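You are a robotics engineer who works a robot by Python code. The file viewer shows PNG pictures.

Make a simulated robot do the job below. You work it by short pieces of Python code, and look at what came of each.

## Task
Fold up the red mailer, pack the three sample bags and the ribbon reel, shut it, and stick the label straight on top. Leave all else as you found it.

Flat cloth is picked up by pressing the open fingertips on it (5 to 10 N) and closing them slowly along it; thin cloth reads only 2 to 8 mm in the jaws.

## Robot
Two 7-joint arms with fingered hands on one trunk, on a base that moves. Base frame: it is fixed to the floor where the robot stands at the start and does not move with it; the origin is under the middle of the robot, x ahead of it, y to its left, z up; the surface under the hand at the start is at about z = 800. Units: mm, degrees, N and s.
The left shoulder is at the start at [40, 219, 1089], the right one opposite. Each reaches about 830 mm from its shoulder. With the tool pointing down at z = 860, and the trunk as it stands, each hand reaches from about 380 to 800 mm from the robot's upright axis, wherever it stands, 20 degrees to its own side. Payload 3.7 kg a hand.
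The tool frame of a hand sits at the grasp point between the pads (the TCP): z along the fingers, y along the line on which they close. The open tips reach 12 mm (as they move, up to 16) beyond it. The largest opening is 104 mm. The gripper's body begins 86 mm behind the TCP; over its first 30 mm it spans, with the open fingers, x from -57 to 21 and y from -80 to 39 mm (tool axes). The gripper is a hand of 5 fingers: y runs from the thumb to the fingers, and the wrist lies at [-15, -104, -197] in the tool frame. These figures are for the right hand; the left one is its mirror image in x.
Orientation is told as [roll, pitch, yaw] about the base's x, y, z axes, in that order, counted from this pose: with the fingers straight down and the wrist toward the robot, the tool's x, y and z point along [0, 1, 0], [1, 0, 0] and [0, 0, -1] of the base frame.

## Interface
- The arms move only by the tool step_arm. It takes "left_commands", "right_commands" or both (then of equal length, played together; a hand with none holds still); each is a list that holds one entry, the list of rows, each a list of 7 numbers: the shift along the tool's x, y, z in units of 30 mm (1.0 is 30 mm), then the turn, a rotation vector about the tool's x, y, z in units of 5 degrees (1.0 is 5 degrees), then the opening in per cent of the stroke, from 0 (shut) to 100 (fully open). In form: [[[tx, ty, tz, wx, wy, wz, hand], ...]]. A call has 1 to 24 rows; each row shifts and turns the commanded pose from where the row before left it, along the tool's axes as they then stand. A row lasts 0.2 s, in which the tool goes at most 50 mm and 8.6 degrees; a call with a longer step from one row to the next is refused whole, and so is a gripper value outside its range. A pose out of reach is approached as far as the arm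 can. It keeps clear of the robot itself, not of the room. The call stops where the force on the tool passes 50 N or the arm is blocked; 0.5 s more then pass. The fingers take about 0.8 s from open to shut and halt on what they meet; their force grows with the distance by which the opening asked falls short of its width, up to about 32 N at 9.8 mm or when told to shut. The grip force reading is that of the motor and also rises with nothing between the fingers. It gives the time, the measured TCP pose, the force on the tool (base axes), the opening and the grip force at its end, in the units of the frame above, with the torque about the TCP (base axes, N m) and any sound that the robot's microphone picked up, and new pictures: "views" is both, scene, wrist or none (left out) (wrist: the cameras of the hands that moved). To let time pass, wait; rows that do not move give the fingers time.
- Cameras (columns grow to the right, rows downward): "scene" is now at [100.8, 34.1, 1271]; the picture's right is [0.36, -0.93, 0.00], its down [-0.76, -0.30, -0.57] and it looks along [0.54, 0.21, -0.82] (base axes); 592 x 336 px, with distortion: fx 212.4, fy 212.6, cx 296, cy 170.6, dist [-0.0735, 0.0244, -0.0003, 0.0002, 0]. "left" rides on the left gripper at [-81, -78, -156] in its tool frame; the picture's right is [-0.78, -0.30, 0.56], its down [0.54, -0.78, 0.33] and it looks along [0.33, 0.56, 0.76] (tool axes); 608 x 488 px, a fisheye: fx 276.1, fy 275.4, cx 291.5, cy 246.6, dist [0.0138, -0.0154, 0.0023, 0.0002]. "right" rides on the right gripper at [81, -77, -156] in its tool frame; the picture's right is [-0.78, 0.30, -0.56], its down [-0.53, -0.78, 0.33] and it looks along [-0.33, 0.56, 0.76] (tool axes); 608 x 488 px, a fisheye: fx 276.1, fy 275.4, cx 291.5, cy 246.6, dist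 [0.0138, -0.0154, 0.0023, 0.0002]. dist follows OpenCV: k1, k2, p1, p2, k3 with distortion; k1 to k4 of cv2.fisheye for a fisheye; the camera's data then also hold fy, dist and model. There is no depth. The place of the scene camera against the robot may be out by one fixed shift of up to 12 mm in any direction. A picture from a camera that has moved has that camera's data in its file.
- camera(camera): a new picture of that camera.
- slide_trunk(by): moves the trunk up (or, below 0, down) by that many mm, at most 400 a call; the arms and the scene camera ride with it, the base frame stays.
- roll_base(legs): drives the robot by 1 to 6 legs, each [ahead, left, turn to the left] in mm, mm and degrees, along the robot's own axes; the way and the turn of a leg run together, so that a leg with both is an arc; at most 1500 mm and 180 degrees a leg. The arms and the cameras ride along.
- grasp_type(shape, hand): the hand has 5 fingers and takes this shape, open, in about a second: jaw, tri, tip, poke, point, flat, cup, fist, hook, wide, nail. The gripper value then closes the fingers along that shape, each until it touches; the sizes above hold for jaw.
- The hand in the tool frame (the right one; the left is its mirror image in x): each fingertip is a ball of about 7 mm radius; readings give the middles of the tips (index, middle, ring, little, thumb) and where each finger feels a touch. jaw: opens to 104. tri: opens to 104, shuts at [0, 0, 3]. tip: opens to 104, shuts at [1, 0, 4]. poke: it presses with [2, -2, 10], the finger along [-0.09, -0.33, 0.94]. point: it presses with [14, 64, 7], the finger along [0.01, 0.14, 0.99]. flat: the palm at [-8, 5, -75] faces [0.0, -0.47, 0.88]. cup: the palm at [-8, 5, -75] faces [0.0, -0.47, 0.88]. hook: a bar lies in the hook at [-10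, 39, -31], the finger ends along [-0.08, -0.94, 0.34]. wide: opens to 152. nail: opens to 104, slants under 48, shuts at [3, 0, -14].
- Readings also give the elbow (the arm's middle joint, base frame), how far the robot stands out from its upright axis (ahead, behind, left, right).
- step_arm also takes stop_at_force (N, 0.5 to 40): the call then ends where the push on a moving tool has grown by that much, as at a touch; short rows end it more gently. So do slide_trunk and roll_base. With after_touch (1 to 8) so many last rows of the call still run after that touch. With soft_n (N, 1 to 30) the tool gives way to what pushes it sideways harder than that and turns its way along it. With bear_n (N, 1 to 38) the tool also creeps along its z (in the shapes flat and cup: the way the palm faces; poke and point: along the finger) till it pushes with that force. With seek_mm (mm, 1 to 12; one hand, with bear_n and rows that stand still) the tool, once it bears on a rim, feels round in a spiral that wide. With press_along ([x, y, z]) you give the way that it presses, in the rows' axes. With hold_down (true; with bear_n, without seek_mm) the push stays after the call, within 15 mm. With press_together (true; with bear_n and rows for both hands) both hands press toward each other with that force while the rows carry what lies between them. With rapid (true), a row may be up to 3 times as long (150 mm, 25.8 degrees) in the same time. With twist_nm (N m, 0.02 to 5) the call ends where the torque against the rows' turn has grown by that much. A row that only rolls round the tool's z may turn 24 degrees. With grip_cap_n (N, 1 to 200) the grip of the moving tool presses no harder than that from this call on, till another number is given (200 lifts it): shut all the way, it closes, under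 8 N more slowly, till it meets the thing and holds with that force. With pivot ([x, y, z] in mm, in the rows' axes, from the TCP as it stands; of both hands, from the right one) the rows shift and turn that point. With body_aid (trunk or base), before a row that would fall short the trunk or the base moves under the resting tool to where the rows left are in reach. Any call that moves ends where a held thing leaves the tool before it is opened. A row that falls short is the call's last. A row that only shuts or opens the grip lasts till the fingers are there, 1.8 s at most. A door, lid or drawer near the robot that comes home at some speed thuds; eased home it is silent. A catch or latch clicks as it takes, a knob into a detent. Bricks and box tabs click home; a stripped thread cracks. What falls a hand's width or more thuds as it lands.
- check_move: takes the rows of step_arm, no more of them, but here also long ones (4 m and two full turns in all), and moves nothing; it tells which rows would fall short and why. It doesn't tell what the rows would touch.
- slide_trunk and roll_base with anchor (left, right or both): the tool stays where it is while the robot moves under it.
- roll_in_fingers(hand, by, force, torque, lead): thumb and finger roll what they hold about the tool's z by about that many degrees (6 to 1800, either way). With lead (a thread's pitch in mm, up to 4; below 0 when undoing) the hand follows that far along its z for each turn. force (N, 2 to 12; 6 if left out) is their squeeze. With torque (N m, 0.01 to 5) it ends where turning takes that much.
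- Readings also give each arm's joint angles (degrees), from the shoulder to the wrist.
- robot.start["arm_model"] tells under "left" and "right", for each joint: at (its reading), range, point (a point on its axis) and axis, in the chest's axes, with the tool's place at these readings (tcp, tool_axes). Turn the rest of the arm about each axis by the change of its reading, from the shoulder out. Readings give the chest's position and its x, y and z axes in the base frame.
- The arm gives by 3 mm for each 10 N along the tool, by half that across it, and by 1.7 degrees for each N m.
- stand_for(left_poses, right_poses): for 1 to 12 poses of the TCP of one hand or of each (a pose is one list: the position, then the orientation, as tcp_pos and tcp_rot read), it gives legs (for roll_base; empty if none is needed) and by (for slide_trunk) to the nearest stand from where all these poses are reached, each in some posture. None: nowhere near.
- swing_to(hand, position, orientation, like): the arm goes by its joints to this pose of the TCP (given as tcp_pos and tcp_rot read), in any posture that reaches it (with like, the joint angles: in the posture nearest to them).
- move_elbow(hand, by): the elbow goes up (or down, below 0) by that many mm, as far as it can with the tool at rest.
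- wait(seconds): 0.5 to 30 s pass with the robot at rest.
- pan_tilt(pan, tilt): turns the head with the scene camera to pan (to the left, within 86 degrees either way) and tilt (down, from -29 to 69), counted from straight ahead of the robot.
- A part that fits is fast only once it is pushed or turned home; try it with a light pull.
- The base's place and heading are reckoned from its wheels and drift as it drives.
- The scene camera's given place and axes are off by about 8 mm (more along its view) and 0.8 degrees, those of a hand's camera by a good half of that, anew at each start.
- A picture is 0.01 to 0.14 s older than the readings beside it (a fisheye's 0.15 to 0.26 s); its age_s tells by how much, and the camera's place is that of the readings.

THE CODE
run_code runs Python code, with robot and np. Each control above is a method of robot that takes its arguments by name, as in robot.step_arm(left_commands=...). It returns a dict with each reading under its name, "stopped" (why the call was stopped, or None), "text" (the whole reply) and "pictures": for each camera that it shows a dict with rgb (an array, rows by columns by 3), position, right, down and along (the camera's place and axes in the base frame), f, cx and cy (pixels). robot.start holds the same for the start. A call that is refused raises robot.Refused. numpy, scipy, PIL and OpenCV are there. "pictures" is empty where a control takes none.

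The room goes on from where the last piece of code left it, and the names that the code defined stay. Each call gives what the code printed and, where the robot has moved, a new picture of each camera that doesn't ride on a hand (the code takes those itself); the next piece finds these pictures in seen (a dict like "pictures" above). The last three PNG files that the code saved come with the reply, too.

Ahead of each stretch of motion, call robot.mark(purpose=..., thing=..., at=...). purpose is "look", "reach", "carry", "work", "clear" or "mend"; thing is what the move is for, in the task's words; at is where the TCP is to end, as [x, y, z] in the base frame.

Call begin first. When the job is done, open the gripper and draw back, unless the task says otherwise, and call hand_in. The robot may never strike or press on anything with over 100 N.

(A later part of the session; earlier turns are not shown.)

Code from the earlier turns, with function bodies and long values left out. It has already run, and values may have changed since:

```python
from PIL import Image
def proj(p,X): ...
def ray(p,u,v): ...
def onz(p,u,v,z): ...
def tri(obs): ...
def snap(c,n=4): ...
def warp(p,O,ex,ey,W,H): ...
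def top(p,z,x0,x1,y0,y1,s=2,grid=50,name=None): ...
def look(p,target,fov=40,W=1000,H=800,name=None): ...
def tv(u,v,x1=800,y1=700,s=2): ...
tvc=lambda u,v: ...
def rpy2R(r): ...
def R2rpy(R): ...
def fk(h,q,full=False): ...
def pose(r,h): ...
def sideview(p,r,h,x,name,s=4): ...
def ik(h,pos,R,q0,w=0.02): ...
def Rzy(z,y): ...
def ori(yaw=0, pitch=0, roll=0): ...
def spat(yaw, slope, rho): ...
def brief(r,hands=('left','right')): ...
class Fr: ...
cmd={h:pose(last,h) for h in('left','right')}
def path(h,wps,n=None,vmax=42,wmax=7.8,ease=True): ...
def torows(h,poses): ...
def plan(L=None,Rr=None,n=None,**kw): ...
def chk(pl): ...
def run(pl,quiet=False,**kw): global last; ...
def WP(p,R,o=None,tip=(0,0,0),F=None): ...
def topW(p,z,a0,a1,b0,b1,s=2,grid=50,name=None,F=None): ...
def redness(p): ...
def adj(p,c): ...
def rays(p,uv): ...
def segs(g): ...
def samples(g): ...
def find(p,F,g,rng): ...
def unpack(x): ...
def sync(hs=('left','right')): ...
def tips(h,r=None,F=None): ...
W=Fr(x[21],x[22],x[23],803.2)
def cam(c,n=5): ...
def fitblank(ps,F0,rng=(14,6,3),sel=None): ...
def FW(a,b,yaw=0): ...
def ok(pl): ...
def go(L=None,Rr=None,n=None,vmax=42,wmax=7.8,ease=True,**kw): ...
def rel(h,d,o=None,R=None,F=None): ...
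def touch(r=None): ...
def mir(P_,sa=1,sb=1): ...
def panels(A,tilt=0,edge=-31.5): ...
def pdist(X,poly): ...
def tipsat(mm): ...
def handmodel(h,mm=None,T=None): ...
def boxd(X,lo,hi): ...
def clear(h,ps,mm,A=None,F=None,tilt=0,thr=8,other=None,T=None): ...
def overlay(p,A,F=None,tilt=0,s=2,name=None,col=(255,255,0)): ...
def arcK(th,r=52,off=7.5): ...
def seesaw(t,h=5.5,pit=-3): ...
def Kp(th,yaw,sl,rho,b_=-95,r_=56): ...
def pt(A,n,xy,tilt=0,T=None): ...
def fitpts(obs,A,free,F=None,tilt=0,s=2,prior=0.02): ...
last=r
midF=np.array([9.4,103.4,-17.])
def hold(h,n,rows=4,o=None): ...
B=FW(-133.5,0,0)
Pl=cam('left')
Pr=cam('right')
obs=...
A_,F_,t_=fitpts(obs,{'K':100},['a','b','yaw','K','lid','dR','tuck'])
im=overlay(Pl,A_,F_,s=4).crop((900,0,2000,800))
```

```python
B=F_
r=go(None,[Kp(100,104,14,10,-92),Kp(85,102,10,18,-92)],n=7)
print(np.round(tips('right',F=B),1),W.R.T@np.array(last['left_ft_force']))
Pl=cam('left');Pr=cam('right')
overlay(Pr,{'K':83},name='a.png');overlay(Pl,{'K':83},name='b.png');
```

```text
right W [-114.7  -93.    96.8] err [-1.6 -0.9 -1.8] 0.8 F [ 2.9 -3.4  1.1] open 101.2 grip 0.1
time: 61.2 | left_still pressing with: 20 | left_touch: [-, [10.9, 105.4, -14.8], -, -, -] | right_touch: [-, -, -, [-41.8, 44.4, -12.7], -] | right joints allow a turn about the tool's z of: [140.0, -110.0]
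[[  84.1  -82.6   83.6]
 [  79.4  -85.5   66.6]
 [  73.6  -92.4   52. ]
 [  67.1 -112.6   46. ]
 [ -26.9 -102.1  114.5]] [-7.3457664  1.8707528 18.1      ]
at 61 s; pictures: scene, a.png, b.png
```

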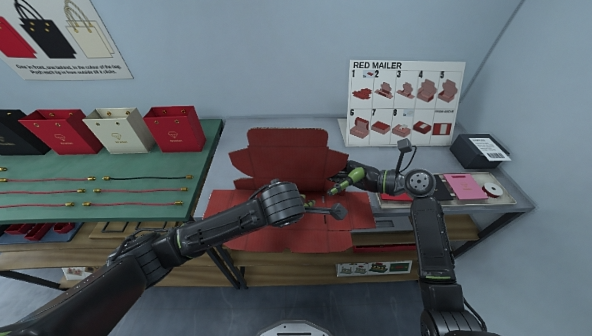

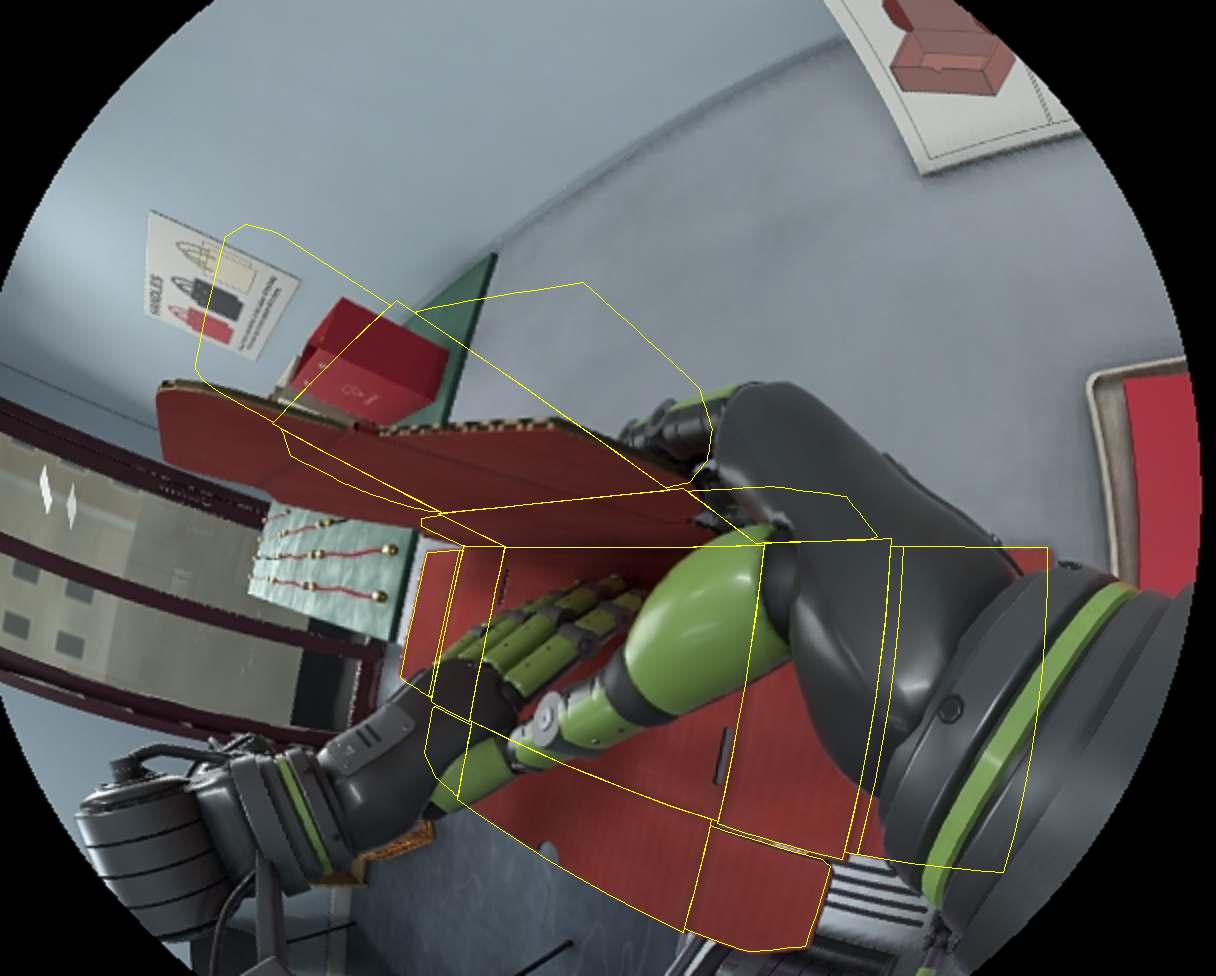

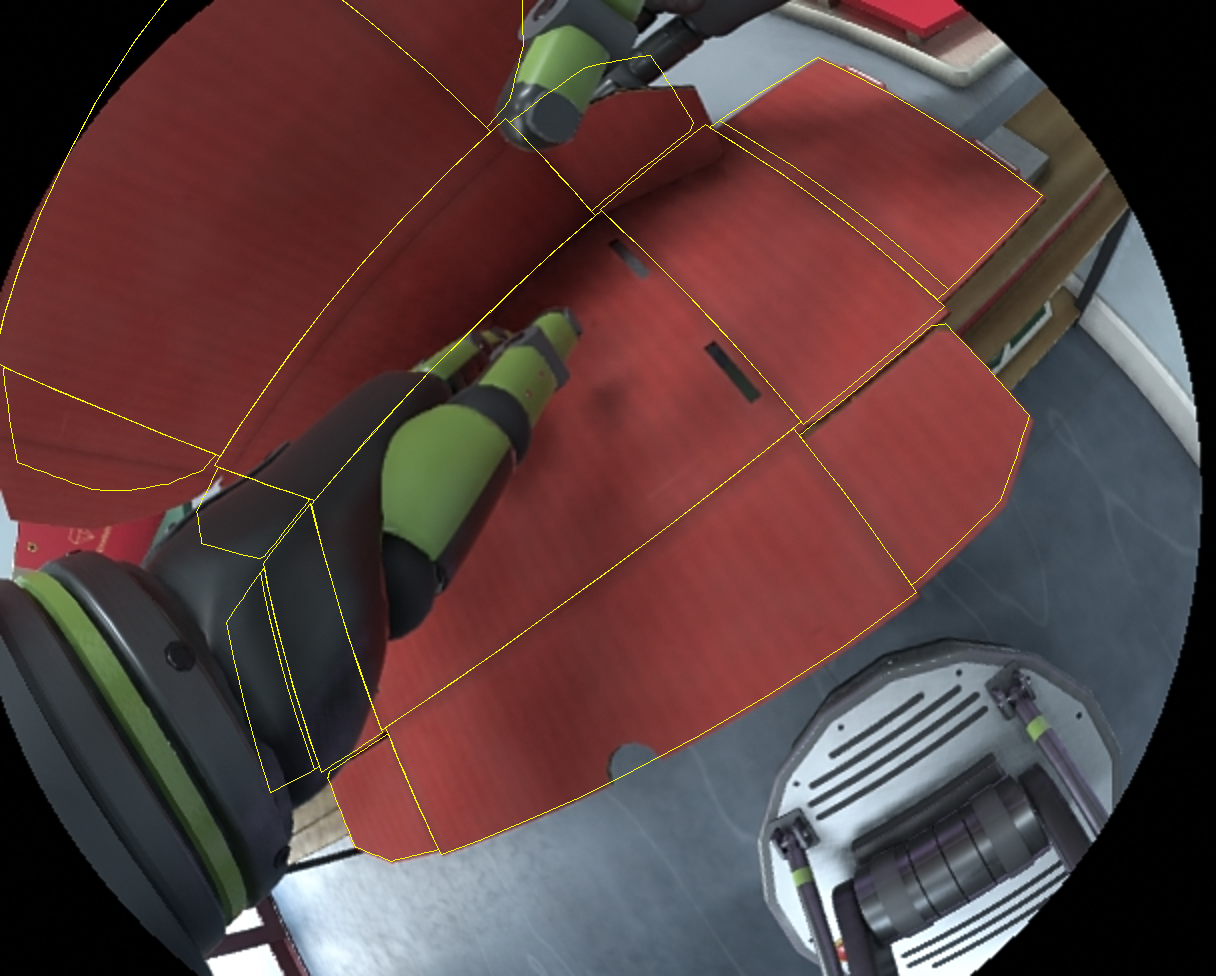

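```python
robot.mark(purpose="clear",thing="red mailer: back wall",at=[float(v) for v in cmd['right'][0]+B.R@np.array([28,-35,8])])
r=go(None,[rel('right',[20,-8,0],F=B),rel('right',[30,-35,8],F=B)],n=6)
print(np.round(tips('right',F=B),1),W.R.T@np.array(last['left_ft_force']))
Pl=cam('left');Pr=cam('right')
overlay(Pr,{'K':83},name='a.png');overlay(Pl,{'K':83},name='b.png');
```

```text
right W [ -87.5 -125.8   99.5] err [-3.   2.5 -7.1] 1.4 F [ 1.5  0.5 -0.2] open 101.3 grip 0.0
time: 63.7 | left_still pressing with: 20 | left_touch: [-, [11.2, 108.1, -17.2], -, -, -] | right_touch: [[7.4, 45.0, 6.0], -, -, -, -] | right joints allow a turn about the tool's z of: [120.0, -100.0]
[[ 105.7 -113.1   88.1]
 [ 108.4 -117.    68.8]
 [ 106.3 -124.    55.3]
 [ 102.2 -146.6   43.9]
 [   1.6 -133.3  118.3]] [-6.60184525  1.29059651 19.5       ]
at 64 s; pictures: scene, a.png, b.png
```

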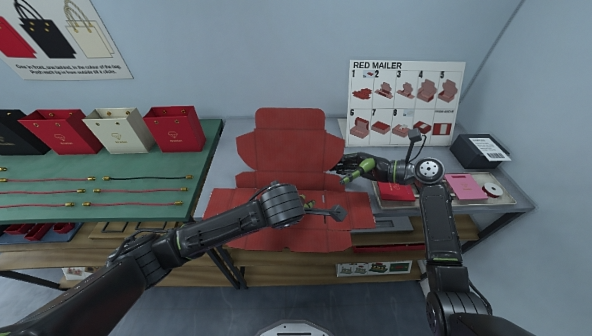

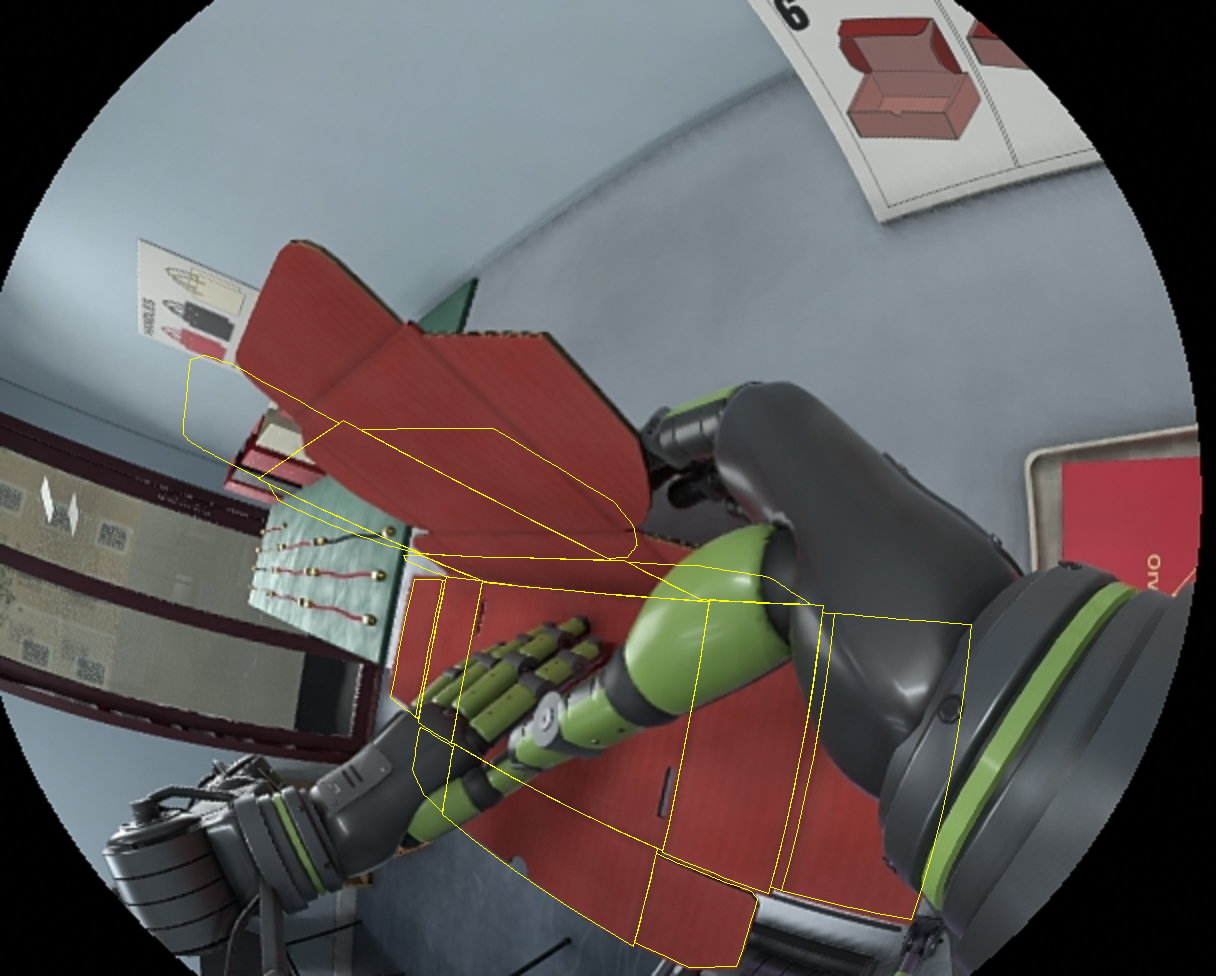

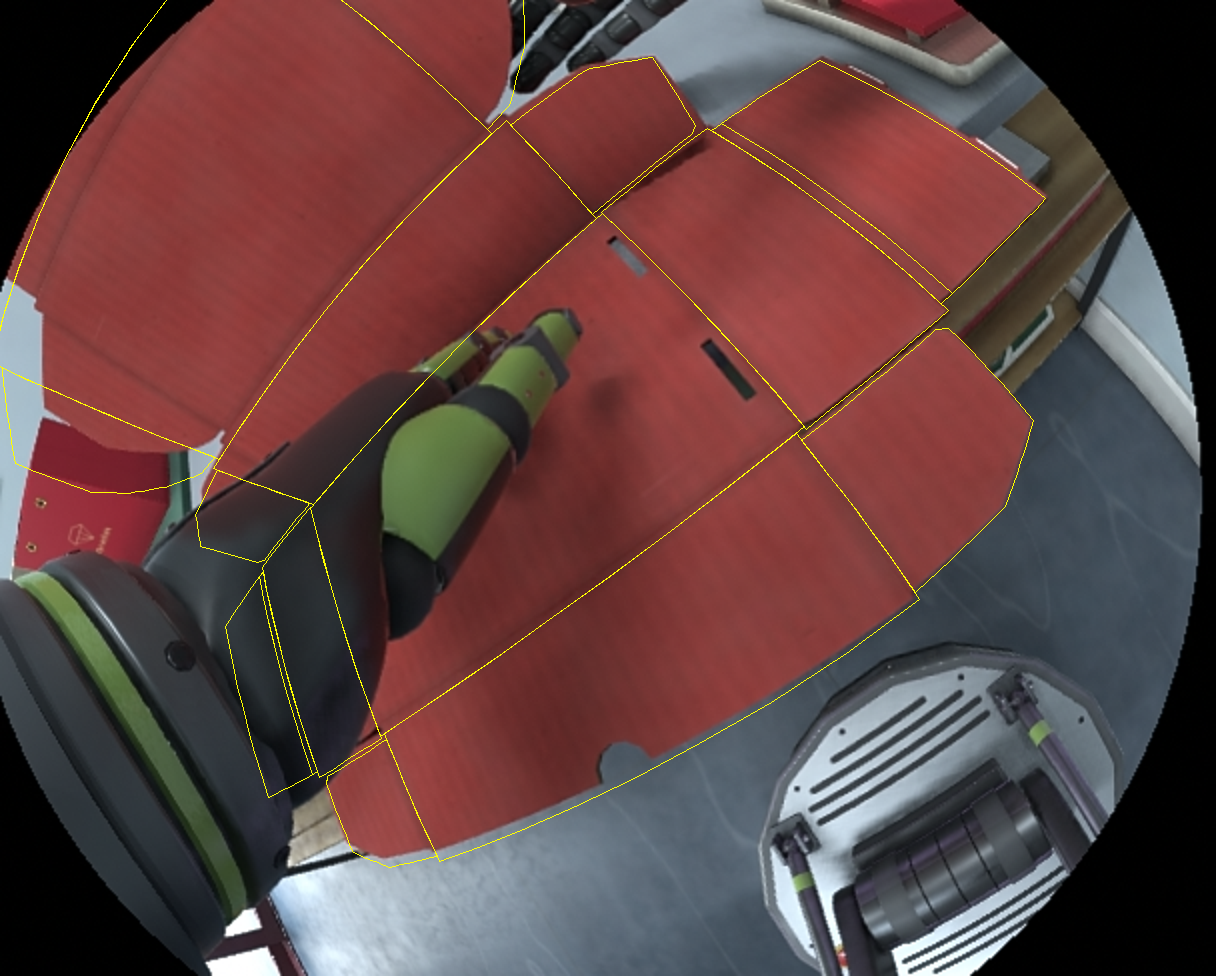

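```python
def meanF(h,n=12):
    return np.mean([W.R.T@np.array(robot.camera(camera='scene').get(h+'_ft_force',[np.nan]*3)) for _ in range(n)],0)
print(robot.camera(camera='scene').keys())
obs=[(Pl,'F',(-129.5,-105),915,596),(Pl,'F',(-129.5,105),432,848),(Pl,'iR',(61,-239),822,59),(Pl,'iR',(-61,-239),1045,197),(Pl,'eFR',(-111.5,-167),1033,421),(Pl,'base',(49,-101.5),612,240),(Pl,'base',(-49,-101.5),750,398),(Pl,'lid',(131,-97.5),485,123),(Pl,'lid',(259,97.5),35,304),(Pl,'dL',(233,152),43,408),(Pl,'eKR',(111.5,-167),657,56),
(Pr,'lid',(259,-97.5),412,323),(Pr,'dR',(233,-152),544,336),(Pr,'F',(-129.5,-105),634,945),(Pr,'iR',(-61,-239),912,917),(Pr,'tuck',(313,-84),296,241),(Pr,'lid',(131,-97.5),622,532)]
A_,B,t_=fitpts(obs,{'K':70},['a','b','yaw','K','lid','dR','eKR'])
sync(['right'])
r=run({'right':path('right',[rel('right',[22,3,-12],F=B)],n=5)+[path('right',[rel('right',[22,3,-12],F=B)],n=1)[0]]*3})
print(np.round(tips('right',F=B),1))
Pl=cam('left');Pr=cam('right')
overlay(Pr,{'K':58},name='a.png');overlay(Pl,{'K':58},name='b.png');
```

```text
dict_keys(['stopped', 'text', 'taken', 'pictures'])
{'a': -136.8, 'b': 2.2, 'yaw': -3.2, 'K': 72.3, 'lid': -2.9, 'dR': 4.9, 'eKR': 13.9} res [0.7 2.3 0.4 1.3 1.2 1.2 1.3 0.8 1.5 0.5 0.2 2.4 0.9 1.2 1.8 4.1 0.3]
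right W [ -64.  -122.4   88.4] err [1.3 1.6 0.9] 0.1 F [-0.1  0.4 -0.5] open 101.7 grip 0.0
time: 65.8 | left_mean force: [-5.53, 0.95, 20.75] | left_still pressing with: 20 | left_touch: [-, [11.2, 106.6, -16.5], -, -, -] | right_mean force: [0.56, -0.31, -0.28] | right_touch: [[12.0, 34.8, -33.7], -, -, -, -] | right joints allow a turn about the tool's z of: [110.0, -80.0]
[[ 126.9 -105.6   75.8]
 [ 130.1 -109.8   57.6]
 [ 128.1 -116.8   44.1]
 [ 124.4 -139.6   32.7]
 [  23.6 -127.7  107.3]]
at 66 s; pictures: scene, a.png, b.png
```

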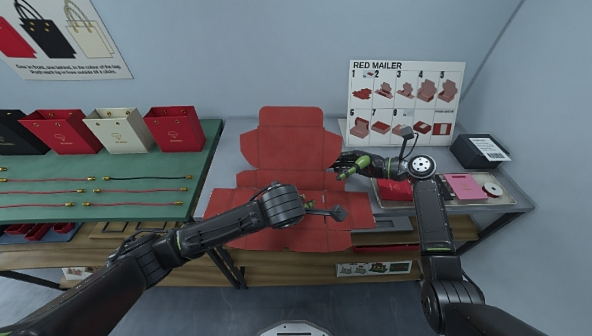

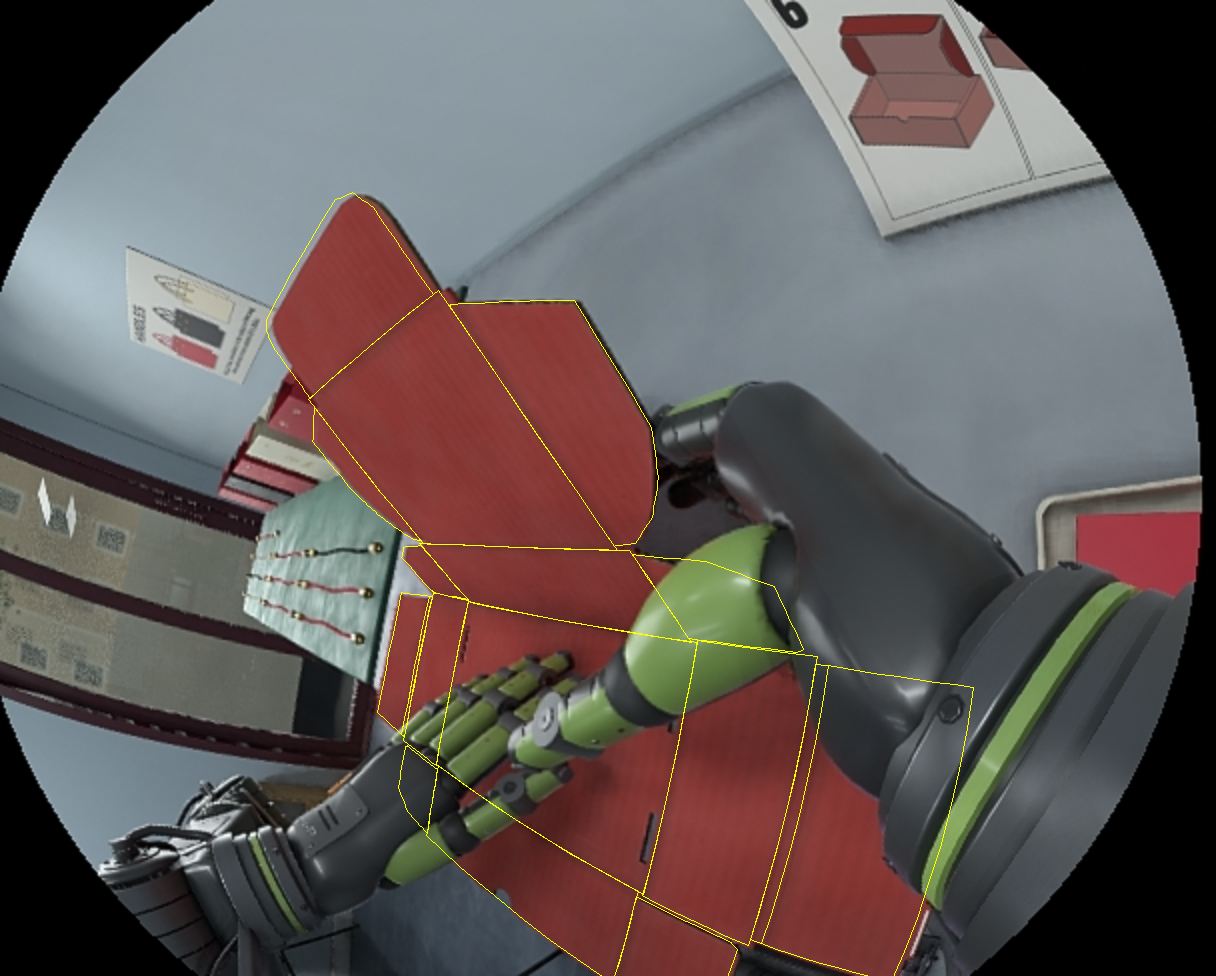

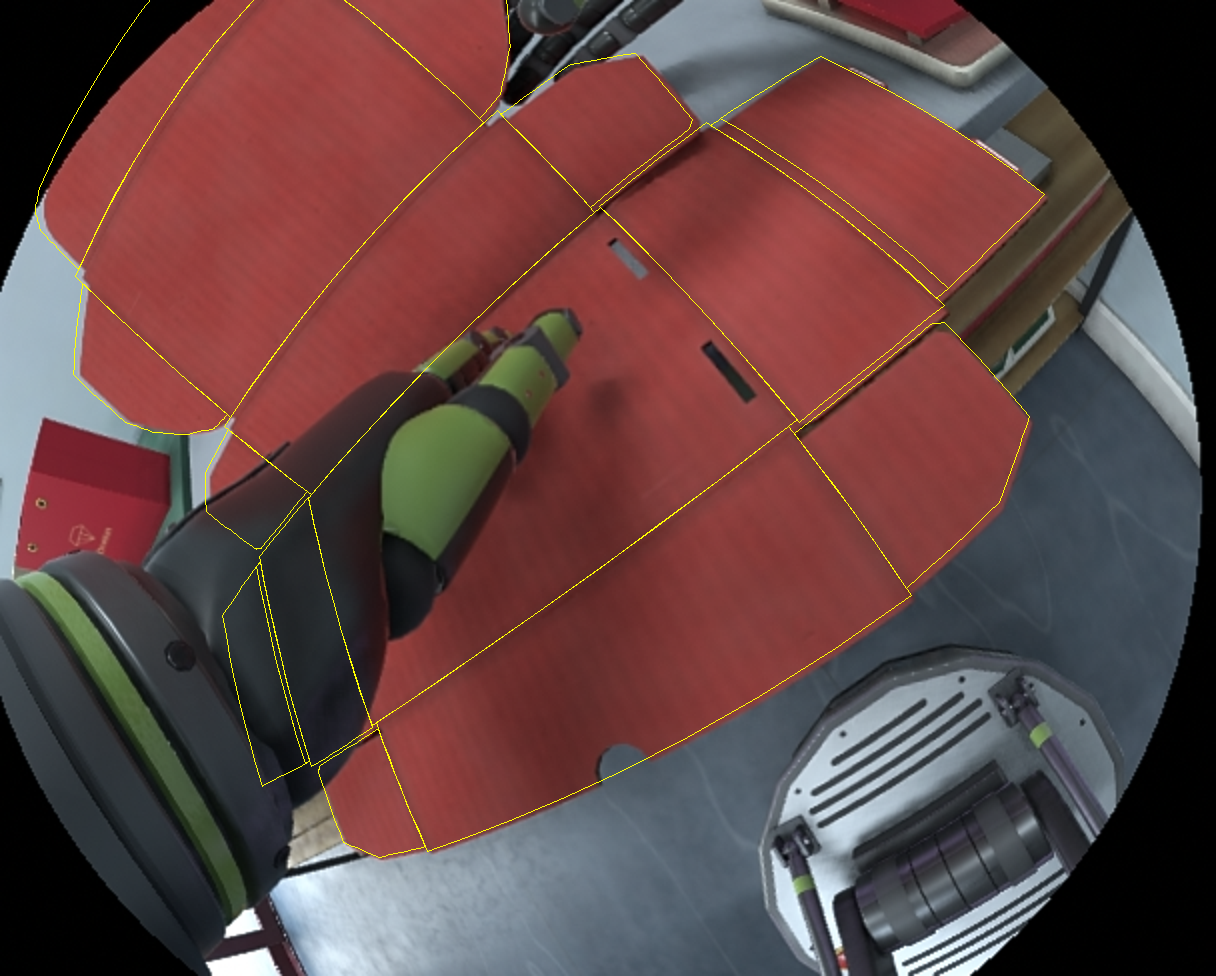

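```python
thR0=np.array([0,-8,3.])
def dists(h,ps,mm,A,F=None,T=None):
    N_,X,r=handmodel(h,mm,T);X=ps[0]+X@ps[1].T;Xw=W.inv(X);Xb=(F or B).inv(X)
    D={'table':boxd(Xw,[-162.5,-800,-22],[340,270,-2.3]),'tray':boxd(Xw,[-152,-730,-2],[-20,-262,28]),'green':boxd(Xw,[-185,283,-10],[340,1400,20]),
       'card':pdist(Xw,np.array([[126,-211,0],[126,-615,0],[262,-615,268],[262,-211,268.]]))}
    for n,poly in panels(A)[0].items(): D[n]=pdist(Xb,poly)-0.8
    return np.array(N_),{k:v-r for k,v in D.items()}
def ikq(h,w,q0=None):
    Rc=np.array(last['chest axes']).T
    return ik(h,Rc.T@(w[0]-last['chest position']),Rc.T@w[1],np.array(last[h+'_joint angles']) if q0 is None else q0)
def Kt(th,yaw,sl,rho,b_,r_,off=10):
    a,z=arcK(th,r_,off);return WP([a,b_,z],spat(yaw,sl,rho),0,thR0,B)
for th,b_,r_,lid in((52,-92,105,0),(70,-88,85,0),(88,-75,62,0),(105,-65,56,0),(125,-60,56,0),(145,-60,56,-10),(160,-60,56,-25)):
    best=[]
    for yaw in(95,105,115,125,135):
        for sl in(0,12,24,36,48,60):
            for rho in(-60,-45,-30,-15,0,15,30,45):
                w=Kt(th,yaw,sl,rho,b_,r_);N_,D=dists('right',w,0,{'K':th,'lid':lid,'eKR':10 if th<115 else 0,'dR':5})
                m=min(min(v[N_!='thb'].min(),v.min()+(8 if k in('K','lid') else 0)) for k,v in D.items())
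                wr=W.inv(w[0]+w[1]@np.array([-15,-104,-197.]))
                best.append((round(min(m,7)-max(0,wr[0]-10)*0.15,1),yaw,sl,rho,round(m,1),int(wr[0])))
    best.sort(reverse=True);print(th,best[:10])
```

```text
52 [(np.float64(0.8), 125, 0, 0, np.float64(2.4), 20), (np.float64(0.4), 125, 0, 15, np.float64(1.9), 20), (np.float64(-0.6), 125, 0, 30, np.float64(1.7), 25), (np.float64(-0.8), 125, 12, -15, np.float64(2.1), 28), (np.float64(-1.7), 125, 12, 0, np.float64(-0.2), 20), (np.float64(-2.5), 125, 0, 45, np.float64(1.4), 35), (np.float64(-2.9), 115, 12, -15, np.float64(-2.9), -9), (np.float64(-3.2), 115, 0, 15, np.float64(-3.2), -18), (np.float64(-3.9), 135, 0, 0, np.float64(3.4), 58), (np.float64(-4.3), 135, 0, 15, np.float64(3.0), 58)]
70 [(np.float64(2.9), 125, 0, 45, np.float64(2.9), 1), (np.float64(2.5), 125, 24, -30, np.float64(2.5), 8), (np.float64(2.5), 125, 0, 30, np.float64(2.5), -8), (np.float64(2.5), 125, 0, 15, np.float64(2.5), -13), (np.float64(2.4), 125, 12, -15, np.float64(2.4), -4), (np.float64(2.0), 125, 12, 0, np.float64(2.0), -13), (np.float64(1.8), 135, 24, 15, np.float64(1.8), 10), (np.float64(1.7), 135, 0, 0, np.float64(3.9), 24), (np.float64(1.6), 135, 0, 15, np.float64(3.7), 24), (np.float64(1.6), 125, 12, 45, np.float64(1.6), -6)]
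88 [(7.0, 135, 24, 45, np.float64(7.2), -14), (7.0, 135, 12, 30, np.float64(7.5), -4), (np.float64(6.9), 135, 12, 15, np.float64(6.9), -5), (np.float64(6.9), 135, 12, 0, np.float64(6.9), -1), (np.float64(6.7), 135, 24, -15, np.float64(6.7), 3), (np.float64(5.9), 135, 24, 30, np.float64(5.9), -17), (np.float64(5.7), 135, 24, 0, np.float64(5.7), -8), (np.float64(5.5), 135, 24, 15, np.float64(5.5), -15), (np.float64(5.3), 135, 36, -15, np.float64(5.3), -5), (np.float64(4.5), 135, 12, 45, np.float64(4.5), 1)]
105 [(7.0, 135, 48, 45, np.float64(9.2), -76), (7.0, 135, 48, 30, np.float64(9.5), -74), (7.0, 135, 48, 15, np.float64(9.4), -66), (7.0, 135, 48, 0, np.float64(9.4), -53), (7.0, 135, 48, -15, np.float64(7.3), -36), (7.0, 135, 36, 30, np.float64(10.1), -52), (7.0, 135, 36, 15, np.float64(10.2), -47), (7.0, 135, 36, 0, np.float64(10.2), -36), (7.0, 135, 36, -15, np.float64(8.7), -21), (7.0, 135, 24, 15, np.float64(10.2), -31)]
125 [(7.0, 135, 60, 30, np.float64(9.6), -118), (7.0, 135, 60, 15, np.float64(10.2), -108), (7.0, 135, 60, 0, np.float64(9.0), -93), (7.0, 135, 60, -15, np.float64(7.0), -74), (7.0, 135, 48, 15, np.float64(9.0), -85), (7.0, 135, 48, 0, np.float64(10.0), -72), (7.0, 135, 48, -15, np.float64(8.6), -55), (7.0, 135, 36, 0, np.float64(8.9), -55), (7.0, 135, 36, -15, np.float64(10.2), -40), (7.0, 135, 36, -30, np.float64(8.9), -22)]
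145 [(7.0, 135, 60, -15, np.float64(7.3), -90), (7.0, 135, 48, -30, np.float64(8.5), -50), (7.0, 135, 48, -45, np.float64(7.3), -28), (7.0, 135, 36, -30, np.float64(8.2), -38), (7.0, 135, 36, -45, np.float64(10.0), -17), (7.0, 135, 36, -60, np.float64(8.2), 3), (7.0, 125, 60, 0, np.float64(7.2), -135), (7.0, 125, 60, -15, np.float64(8.8), -118), (7.0, 125, 60, -30, np.float64(7.8), -97), (7.0, 125, 48, -15, np.float64(7.7), -103)]
160 [(7.0, 135, 48, -45, np.float64(7.3), -37), (7.0, 135, 36, -45, np.float64(7.2), -26), (7.0, 125, 60, -45, np.float64(7.3), -82), (7.0, 125, 48, -45, np.float64(8.1), -70), (7.0, 125, 48, -60, np.float64(7.7), -46), (7.0, 125, 36, -45, np.float64(7.8), -61), (7.0, 115, 60, -45, np.float64(8.2), -113), (7.0, 115, 48, -45, np.float64(8.8), -104), (7.0, 115, 48, -60, np.float64(9.2), -80), (7.0, 115, 36, -45, np.float64(7.8), -98)]
at 66 s; pictures: none, as the robot has not moved
```

```python
robot.mark(purpose="reach",thing="red mailer: behind the back wall, to overfold it",at=[float(v) for v in Kt(52,125,2,5,-92,100,14)[0]])
sync()
wl=WP([-3,-35,9],ori(-22,-3),100,midF,B)
L=[rel('left',[0,0,20]),WP([5,-30,22],ori(-18,2),100,midF,B),WP([-3,-35,14],ori(-22,-3),100,midF,B),wl]
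w_out=rel('right',[4,-80,4],100,F=B)
Rr=[w_out,WP([125,-200,82],spat(115,5,10),20,thR0,B),Kt(50,125,2,5,-150,100,22),Kt(51,125,2,5,-92,100,14)]
pl=plan(L,Rr,vmax=25,wmax=5)
for p_ in pl['right']: print(round(p_[2]),clear('right',p_,p_[2]*1.04,{'K':51,'eKR':12,'dR':5},thr=6))
print(ok(pl))
```

```text
100 dR:idx -1
100 dR:idx 0
100 
100 
90 
71 
51 
32 
17 
10 
4 
0 
0 
0 
0 
CHECK: right hand would fall short: row 9, 10, 11, 12 (row 9: the arm is stretched; short by 3.0 mm and 1.0 degrees; the last pose is in reach with the trunk moved by -100.0 mm; with body_aid the robot looks for a place from which the rows are in reach)
left fingertips at the last pose, as now bent (base frame): [[282.0, 433.0, 805.0], [299.0, 451.0, 800.0], [298.0, 474.0, 803.0], [285.0, 503.0, 815.0], [235.0, 419.0, 829.0]]
right fingertips at the last pose, as now bent (base frame): [[488.0, 434.0, 871.0], [495.0, 438.0, 854.0], [498.0, 434.0, 838.0], [506.0, 416.0, 823.0], [403.0, 365.0, 875.0]]
False
at 66 s; pictures: scene
```

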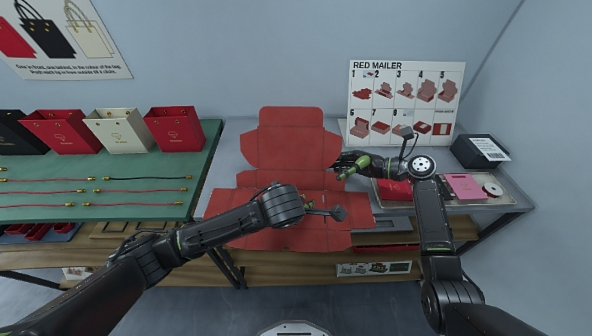

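```python
Rr=[w_out,WP([120,-200,82],spat(108,5,10),20,thR0,B),Kt(51,113,2,10,-150,100,20),Kt(54,116,2,10,-95,100,14)]
pl=plan(L,Rr,vmax=25,wmax=5)
for p_ in pl['right'][-7:]: print(round(p_[2]),clear('right',p_,p_[2]*1.04,{'K':52,'eKR':12,'dR':5},thr=6))
fold=[Kt(70,122,10,5,-88,85),Kt(88,129,22,5,-75,62),Kt(105,131,34,0,-65,56),Kt(125,130,42,-15,-60,56),Kt(145,127,47,-30,-60,56),Kt(160,122,50,-42,-60,56)]
q=None
for w in [Rr[-1]]+fold: q,e,er=ikq('right',w,q);print(np.round(q),round(e,1))
if ok(pl):
    r=run(pl);r=hold('left',26,10);print(np.round(tips('left',F=B),1),np.round(tips('right',F=B),1))
    Pl=cam('left');Pr=cam('right')
    overlay(Pr,{'K':55},name='a.png');overlay(Pl,{'K':55},name='b.png');
```

```text
17 
11 
4 tray:wrist 3
0 tray:wrist -1
0 tray:wrist 1
0 tray:wrist 4, dR:thbP 3
0 lid:thb 3, dR:thbP -2
[ 56.   8.   5.  17.  84. -85.  -9.] 0.1
[ 48.   8.   2.  37.  82. -89.  -6.] 0.0
[ 45.   8.  -3.  48.  77. -91.  -7.] 0.0
[ 41.   8.  -7.  61.  73. -90.  -9.] 0.0
[ 38.   8.  -8.  67.  76. -90. -23.] 0.0
[ 35.   8.  -8.  70.  79. -92. -36.] 0.0
[ 32.   8.  -8.  72.  80. -92. -46.] 0.0
CHECK: right hand would fall short: row 11 (row 11: the arm is stretched; short by 20.0 mm and 2.0 degrees; another posture of the arm reaches the last pose; with body_aid the robot looks for a place from which the rows are in reach)
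left fingertips at the last pose, as now bent (base frame): [[282.0, 433.0, 805.0], [299.0, 451.0, 800.0], [298.0, 473.0, 803.0], [285.0, 503.0, 815.0], [235.0, 419.0, 829.0]]
right fingertips at the last pose, as now bent (base frame): [[490.0, 424.0, 870.0], [496.0, 425.0, 852.0], [497.0, 420.0, 836.0], [501.0, 400.0, 821.0], [395.0, 369.0, 883.0]]
at 66 s; pictures: scene
```

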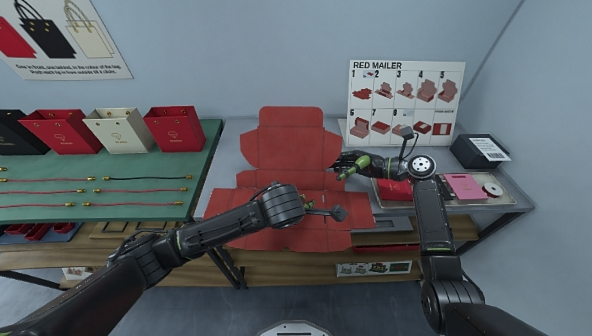

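```python
Rr=[w_out,WP([120,-200,84],spat(106,9,28),20,thR0,B),Kt(52,112,7,32,-150,102,20),Kt(55,115,6,32,-95,100,13)]
pl=plan(L,Rr,vmax=25,wmax=5)
for p_ in pl['right'][-8:]: print(round(p_[2]),clear('right',p_,p_[2]*1.04,{'K':52,'eKR':12,'dR':5},thr=6))
fold=[Kt(70,123,10,22,-88,85),Kt(88,130,22,10,-75,62),Kt(105,131,34,0,-65,56),Kt(125,130,42,-15,-60,56),Kt(145,127,47,-30,-60,56),Kt(160,122,50,-42,-60,56)]
if ok(pl):
    r=run(pl);r=hold('left',26,10);print(np.round(tips('left',F=B),1),np.round(tips('right',F=B),1))
    Pl=cam('left');Pr=cam('right')
    overlay(Pr,{'K':55},name='a.png');overlay(Pl,{'K':55},name='b.png');
```

```text
46 
18 
11 
4 
0 
0 
0 dR:thbP -5
0 lid:thb -1, dR:thbP -10
left W [-237.8    4.1  -17.9] err [ 0.7  1.6 -4.5] 3.1 F [0.4 0.4 6.8] open 0.0 grip 0.0
right W [   1.  -102.2   67.8] err [ 1.2 -1.5 -2. ] 0.2 F [-0.3  0.1 -0.9] open 0.0 grip 32.3
time: 69.7 | left_touch: [-, [11.5, 108.2, -18.2], [31.6, 98.7, -18.1], -, -] | right_touch: [[6.8, -4.8, 4.7], [-8.9, -8.4, 0.1], -, -, [0.0, -9.4, 0.7]] | left joints allow a turn about the tool's z of: [240.0, -40.0] | right joints allow a turn about the tool's z of: [40.0, -30.0]
left W [-236.9    2.3  -27.2] err [  1.5  -0.2 -13.8] 2.0 F [-0.7  3.6 23.7] open 0.0 grip 0.1
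time: 72.2 | left_mean force: [-1.51, 2.77, 19.87] | left_still pressing with: 26 | left_touch: [[-11.8, 96.0, -18.9], [11.2, 108.3, -19.5], [32.5, 97.3, -20.8], -, -] | right_mean force: [0.78, -0.03, 1.01] | right_touch: [[7.1, -3.0, 4.0], [-6.8, -7.3, 2.7], -, -, [0.2, -8.8, 0.9]] | left joints allow a turn about the tool's z of: [240.0, -60.0]
[[-17.1 -52.2   5.5]
 [  2.5 -34.5   3.7]
 [  1.1 -10.4   6. ]
 [-12.4  18.9  13.5]
 [-66.2 -62.3  24.5]] [[ 143.5  -93.3   74.6]
 [ 134.8 -100.6   63.6]
 [ 129.8 -104.9   46.4]
 [ 130.4 -121.3   35.3]
 [ 131.8  -99.2   76.1]]
at 72 s; pictures: scene, a.png, b.png
```

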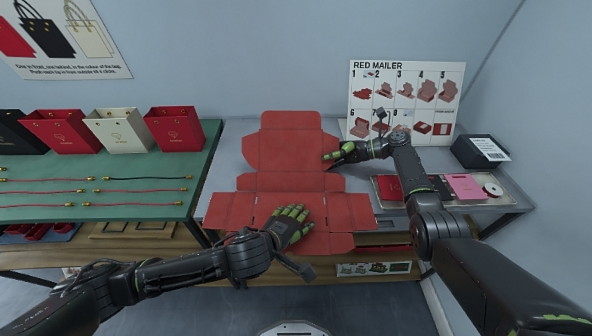

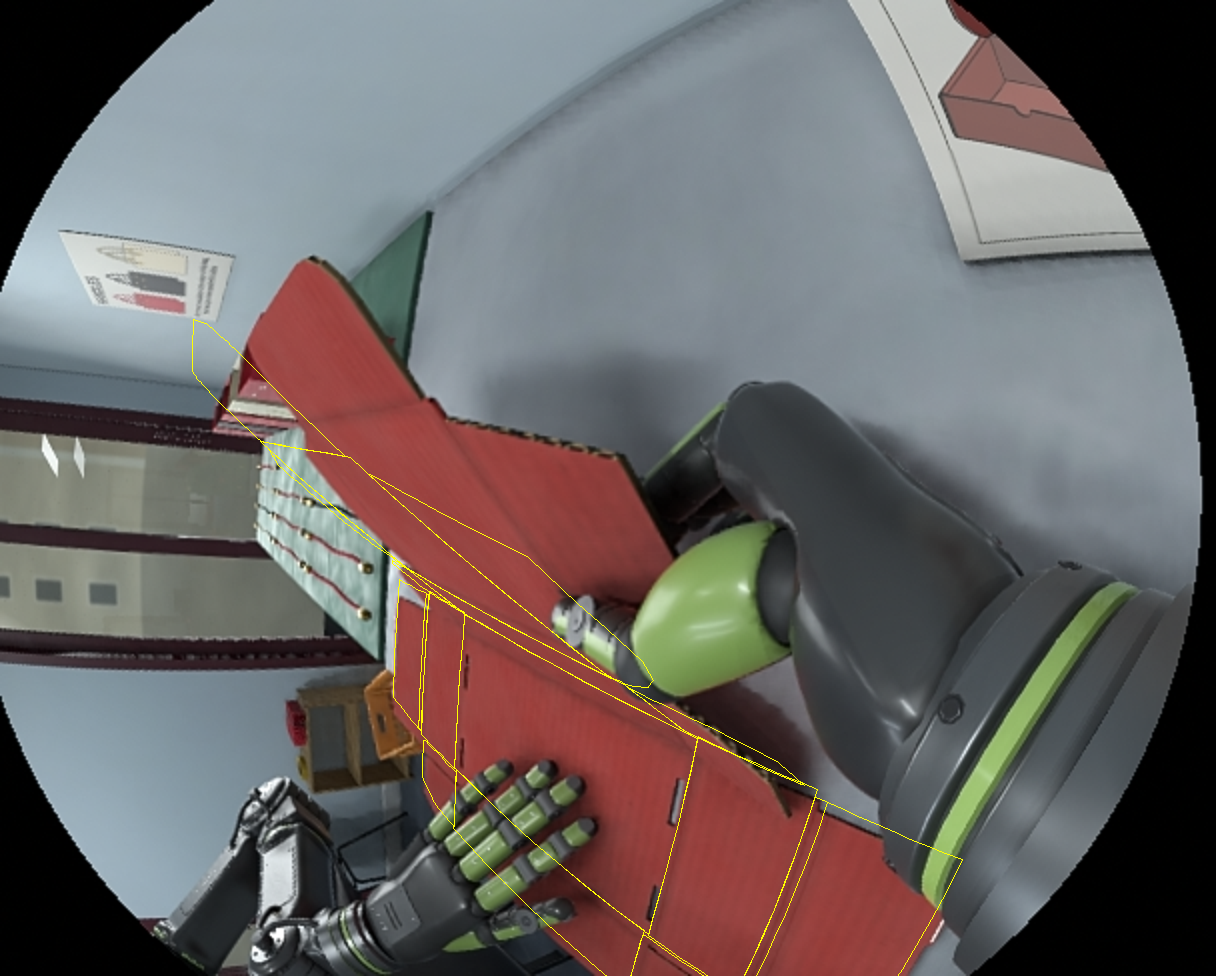

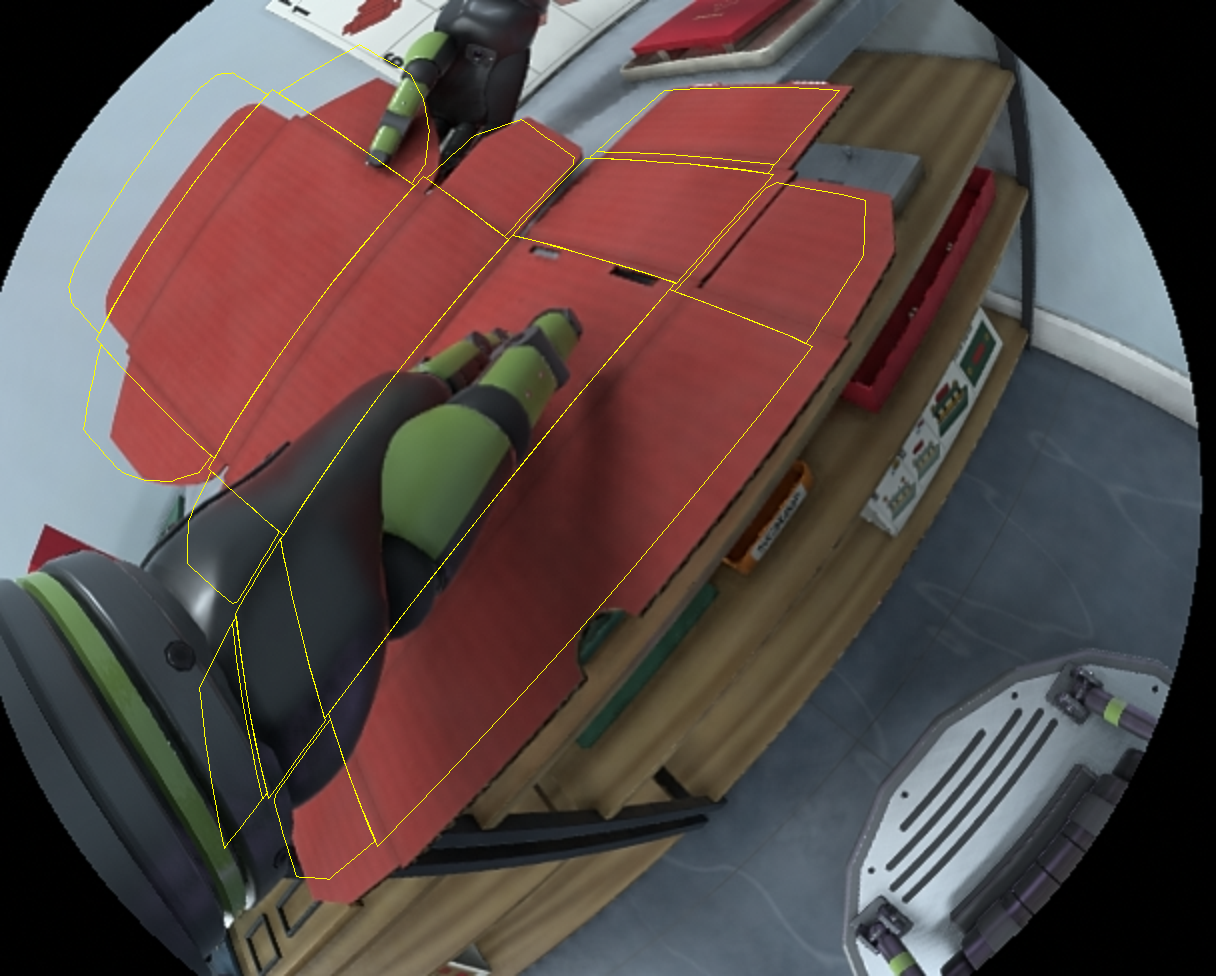

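```python
obs=[(Pl,'F',(-129.5,-105),847,342),(Pl,'F',(-129.5,105),400,866),(Pl,'iR',(61,-239),672,90),(Pl,'iR',(-61,-239),851,88),(Pl,'eFR',(-111.5,-167),892,197),(Pl,'base',(49,-101.5),531,249),(Pl,'base',(-49,-101.5),654,281),(Pl,'base',(-67,-105),700,288),(Pl,'lid',(131,-97.5),428,192),(Pl,'lid',(259,97.5),125,345),(Pl,'dL',(233,152),111,436),(Pl,'eKR',(111.5,-167),528,118),(Pl,'dR',(233,-152),381,78),(Pl,'lid',(131,97.5),226,466),
(Pr,'lid',(259,-97.5),432,399),(Pr,'dR',(233,-152),622,458),(Pr,'tuck',(313,-84),314,259),(Pr,'base',(49,-101.5),680,781),(Pr,'base',(21.5,-101.5),672,823),(Pr,'base',(-21.5,-101.5),657,886),(Pr,'base',(49,101.5),467,655)]
A_,B,t_=fitpts(obs,{'K':48,'eKR':12},['a','b','yaw','K','lid','dR','eKR'])
print(np.round(tips('left',F=B),1),np.round(tips('right',F=B),1));print(last['right_fingertips'])
overlay(Pr,A_,name='a.png');
```

```text
{'a': -147.2, 'b': -0.5, 'yaw': -2.1, 'K': 42.0, 'lid': 3.9, 'dR': -9.7, 'eKR': 7.4} res [0.6 1.7 0.9 1.5 1.8 1.7 0.6 3.8 2.  2.6 1.4 0.7 1.7 1.1 1.4 4.4 1.7 0.2
 1.9 1.  0.4]
[[ -7.8 -48.8   5.5]
 [ 12.1 -31.5   3.7]
 [ 11.2  -7.3   6. ]
 [ -1.8  22.2  13.5]
 [-57.1 -58.   24.5]] [[ 152.   -93.    74.6]
 [ 143.1 -100.2   63.6]
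 [ 138.  -104.4   46.4]
 [ 138.3 -120.8   35.3]
 [ 140.1  -98.7   76.1]]
[[6.4, 0.0, 2.8], [-9.0, -3.3, 1.0], [-27.0, 0.5, 1.1], [-41.1, 1.9, -12.7], [0.6, -11.9, 2.2]]
at 72 s; pictures: a.png
```

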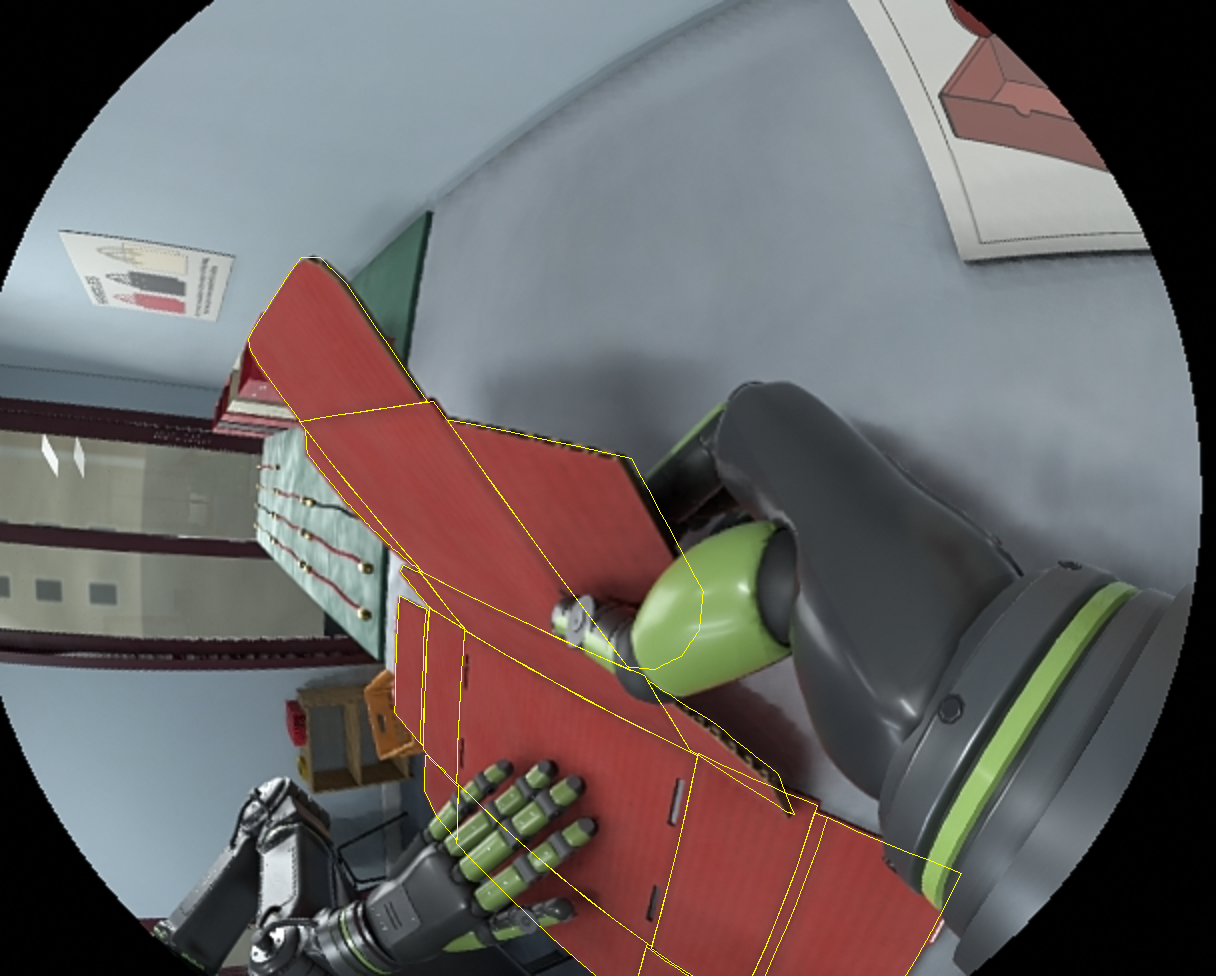

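```python
robot.mark(purpose="mend",thing="red mailer: let go of the lid and get behind the back wall",at=[float(v) for v in B.p([150,-185,65])])
sync(['right']);Rk=cmd['right'][1]
p1=rel('right',[-3,-8,3],22,F=B);p2=rel('right',[0,-72,4],22,F=B);p3=rel('right',[8,-82,-6],0,F=B)
pl={'right':[(cmd['right'][0],Rk,22)]*2+path('right',[p1,p2],n=5)+[(p3[0],Rk,0)]*3}
for p_ in pl['right'][2:]: p_=p_[:2]+(22,)
pl['right']=[(a,b,22) for a,b,o in pl['right'][:7]]+pl['right'][7:]
if ok(pl): r=run(pl)
print(np.round(tips('right',F=B),1),last['right_fingertips'])
Pl=cam('left');Pr=cam('right')
overlay(Pr,{'K':48},name='a.png');overlay(Pl,{'K':48},name='b.png');
```

```text
right W [   4.3 -185.    64.3] err [-0.2  0.5  0.8] 0.2 F [-0.5 -0.4 -0.7] open 0.0 grip 32.0
time: 76.1 | left_mean force: [0.1, 2.94, 26.08] | left_still pressing with: 26 | left_touch: [[-12.3, 94.7, -17.7], [11.1, 107.1, -16.8], [33.4, 97.3, -18.2], -, -] | right_mean force: [0.14, 0.06, -0.15] | right joints allow a turn about the tool's z of: [10.0, 0.0]
[[ 162.7 -172.3   67.5]
 [ 155.  -178.5   54.7]
 [ 149.  -186.5   40. ]
 [ 148.4 -200.6   25.8]
 [ 158.8 -178.7   63.8]] [[6.8, 4.0, 3.8], [-9.3, 2.8, 2.6], [-26.8, 3.5, -0.7], [-43.2, 6.4, -11.7], [0.0, 1.0, -0.1]]
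at 76 s; pictures: scene, a.png, b.png
```

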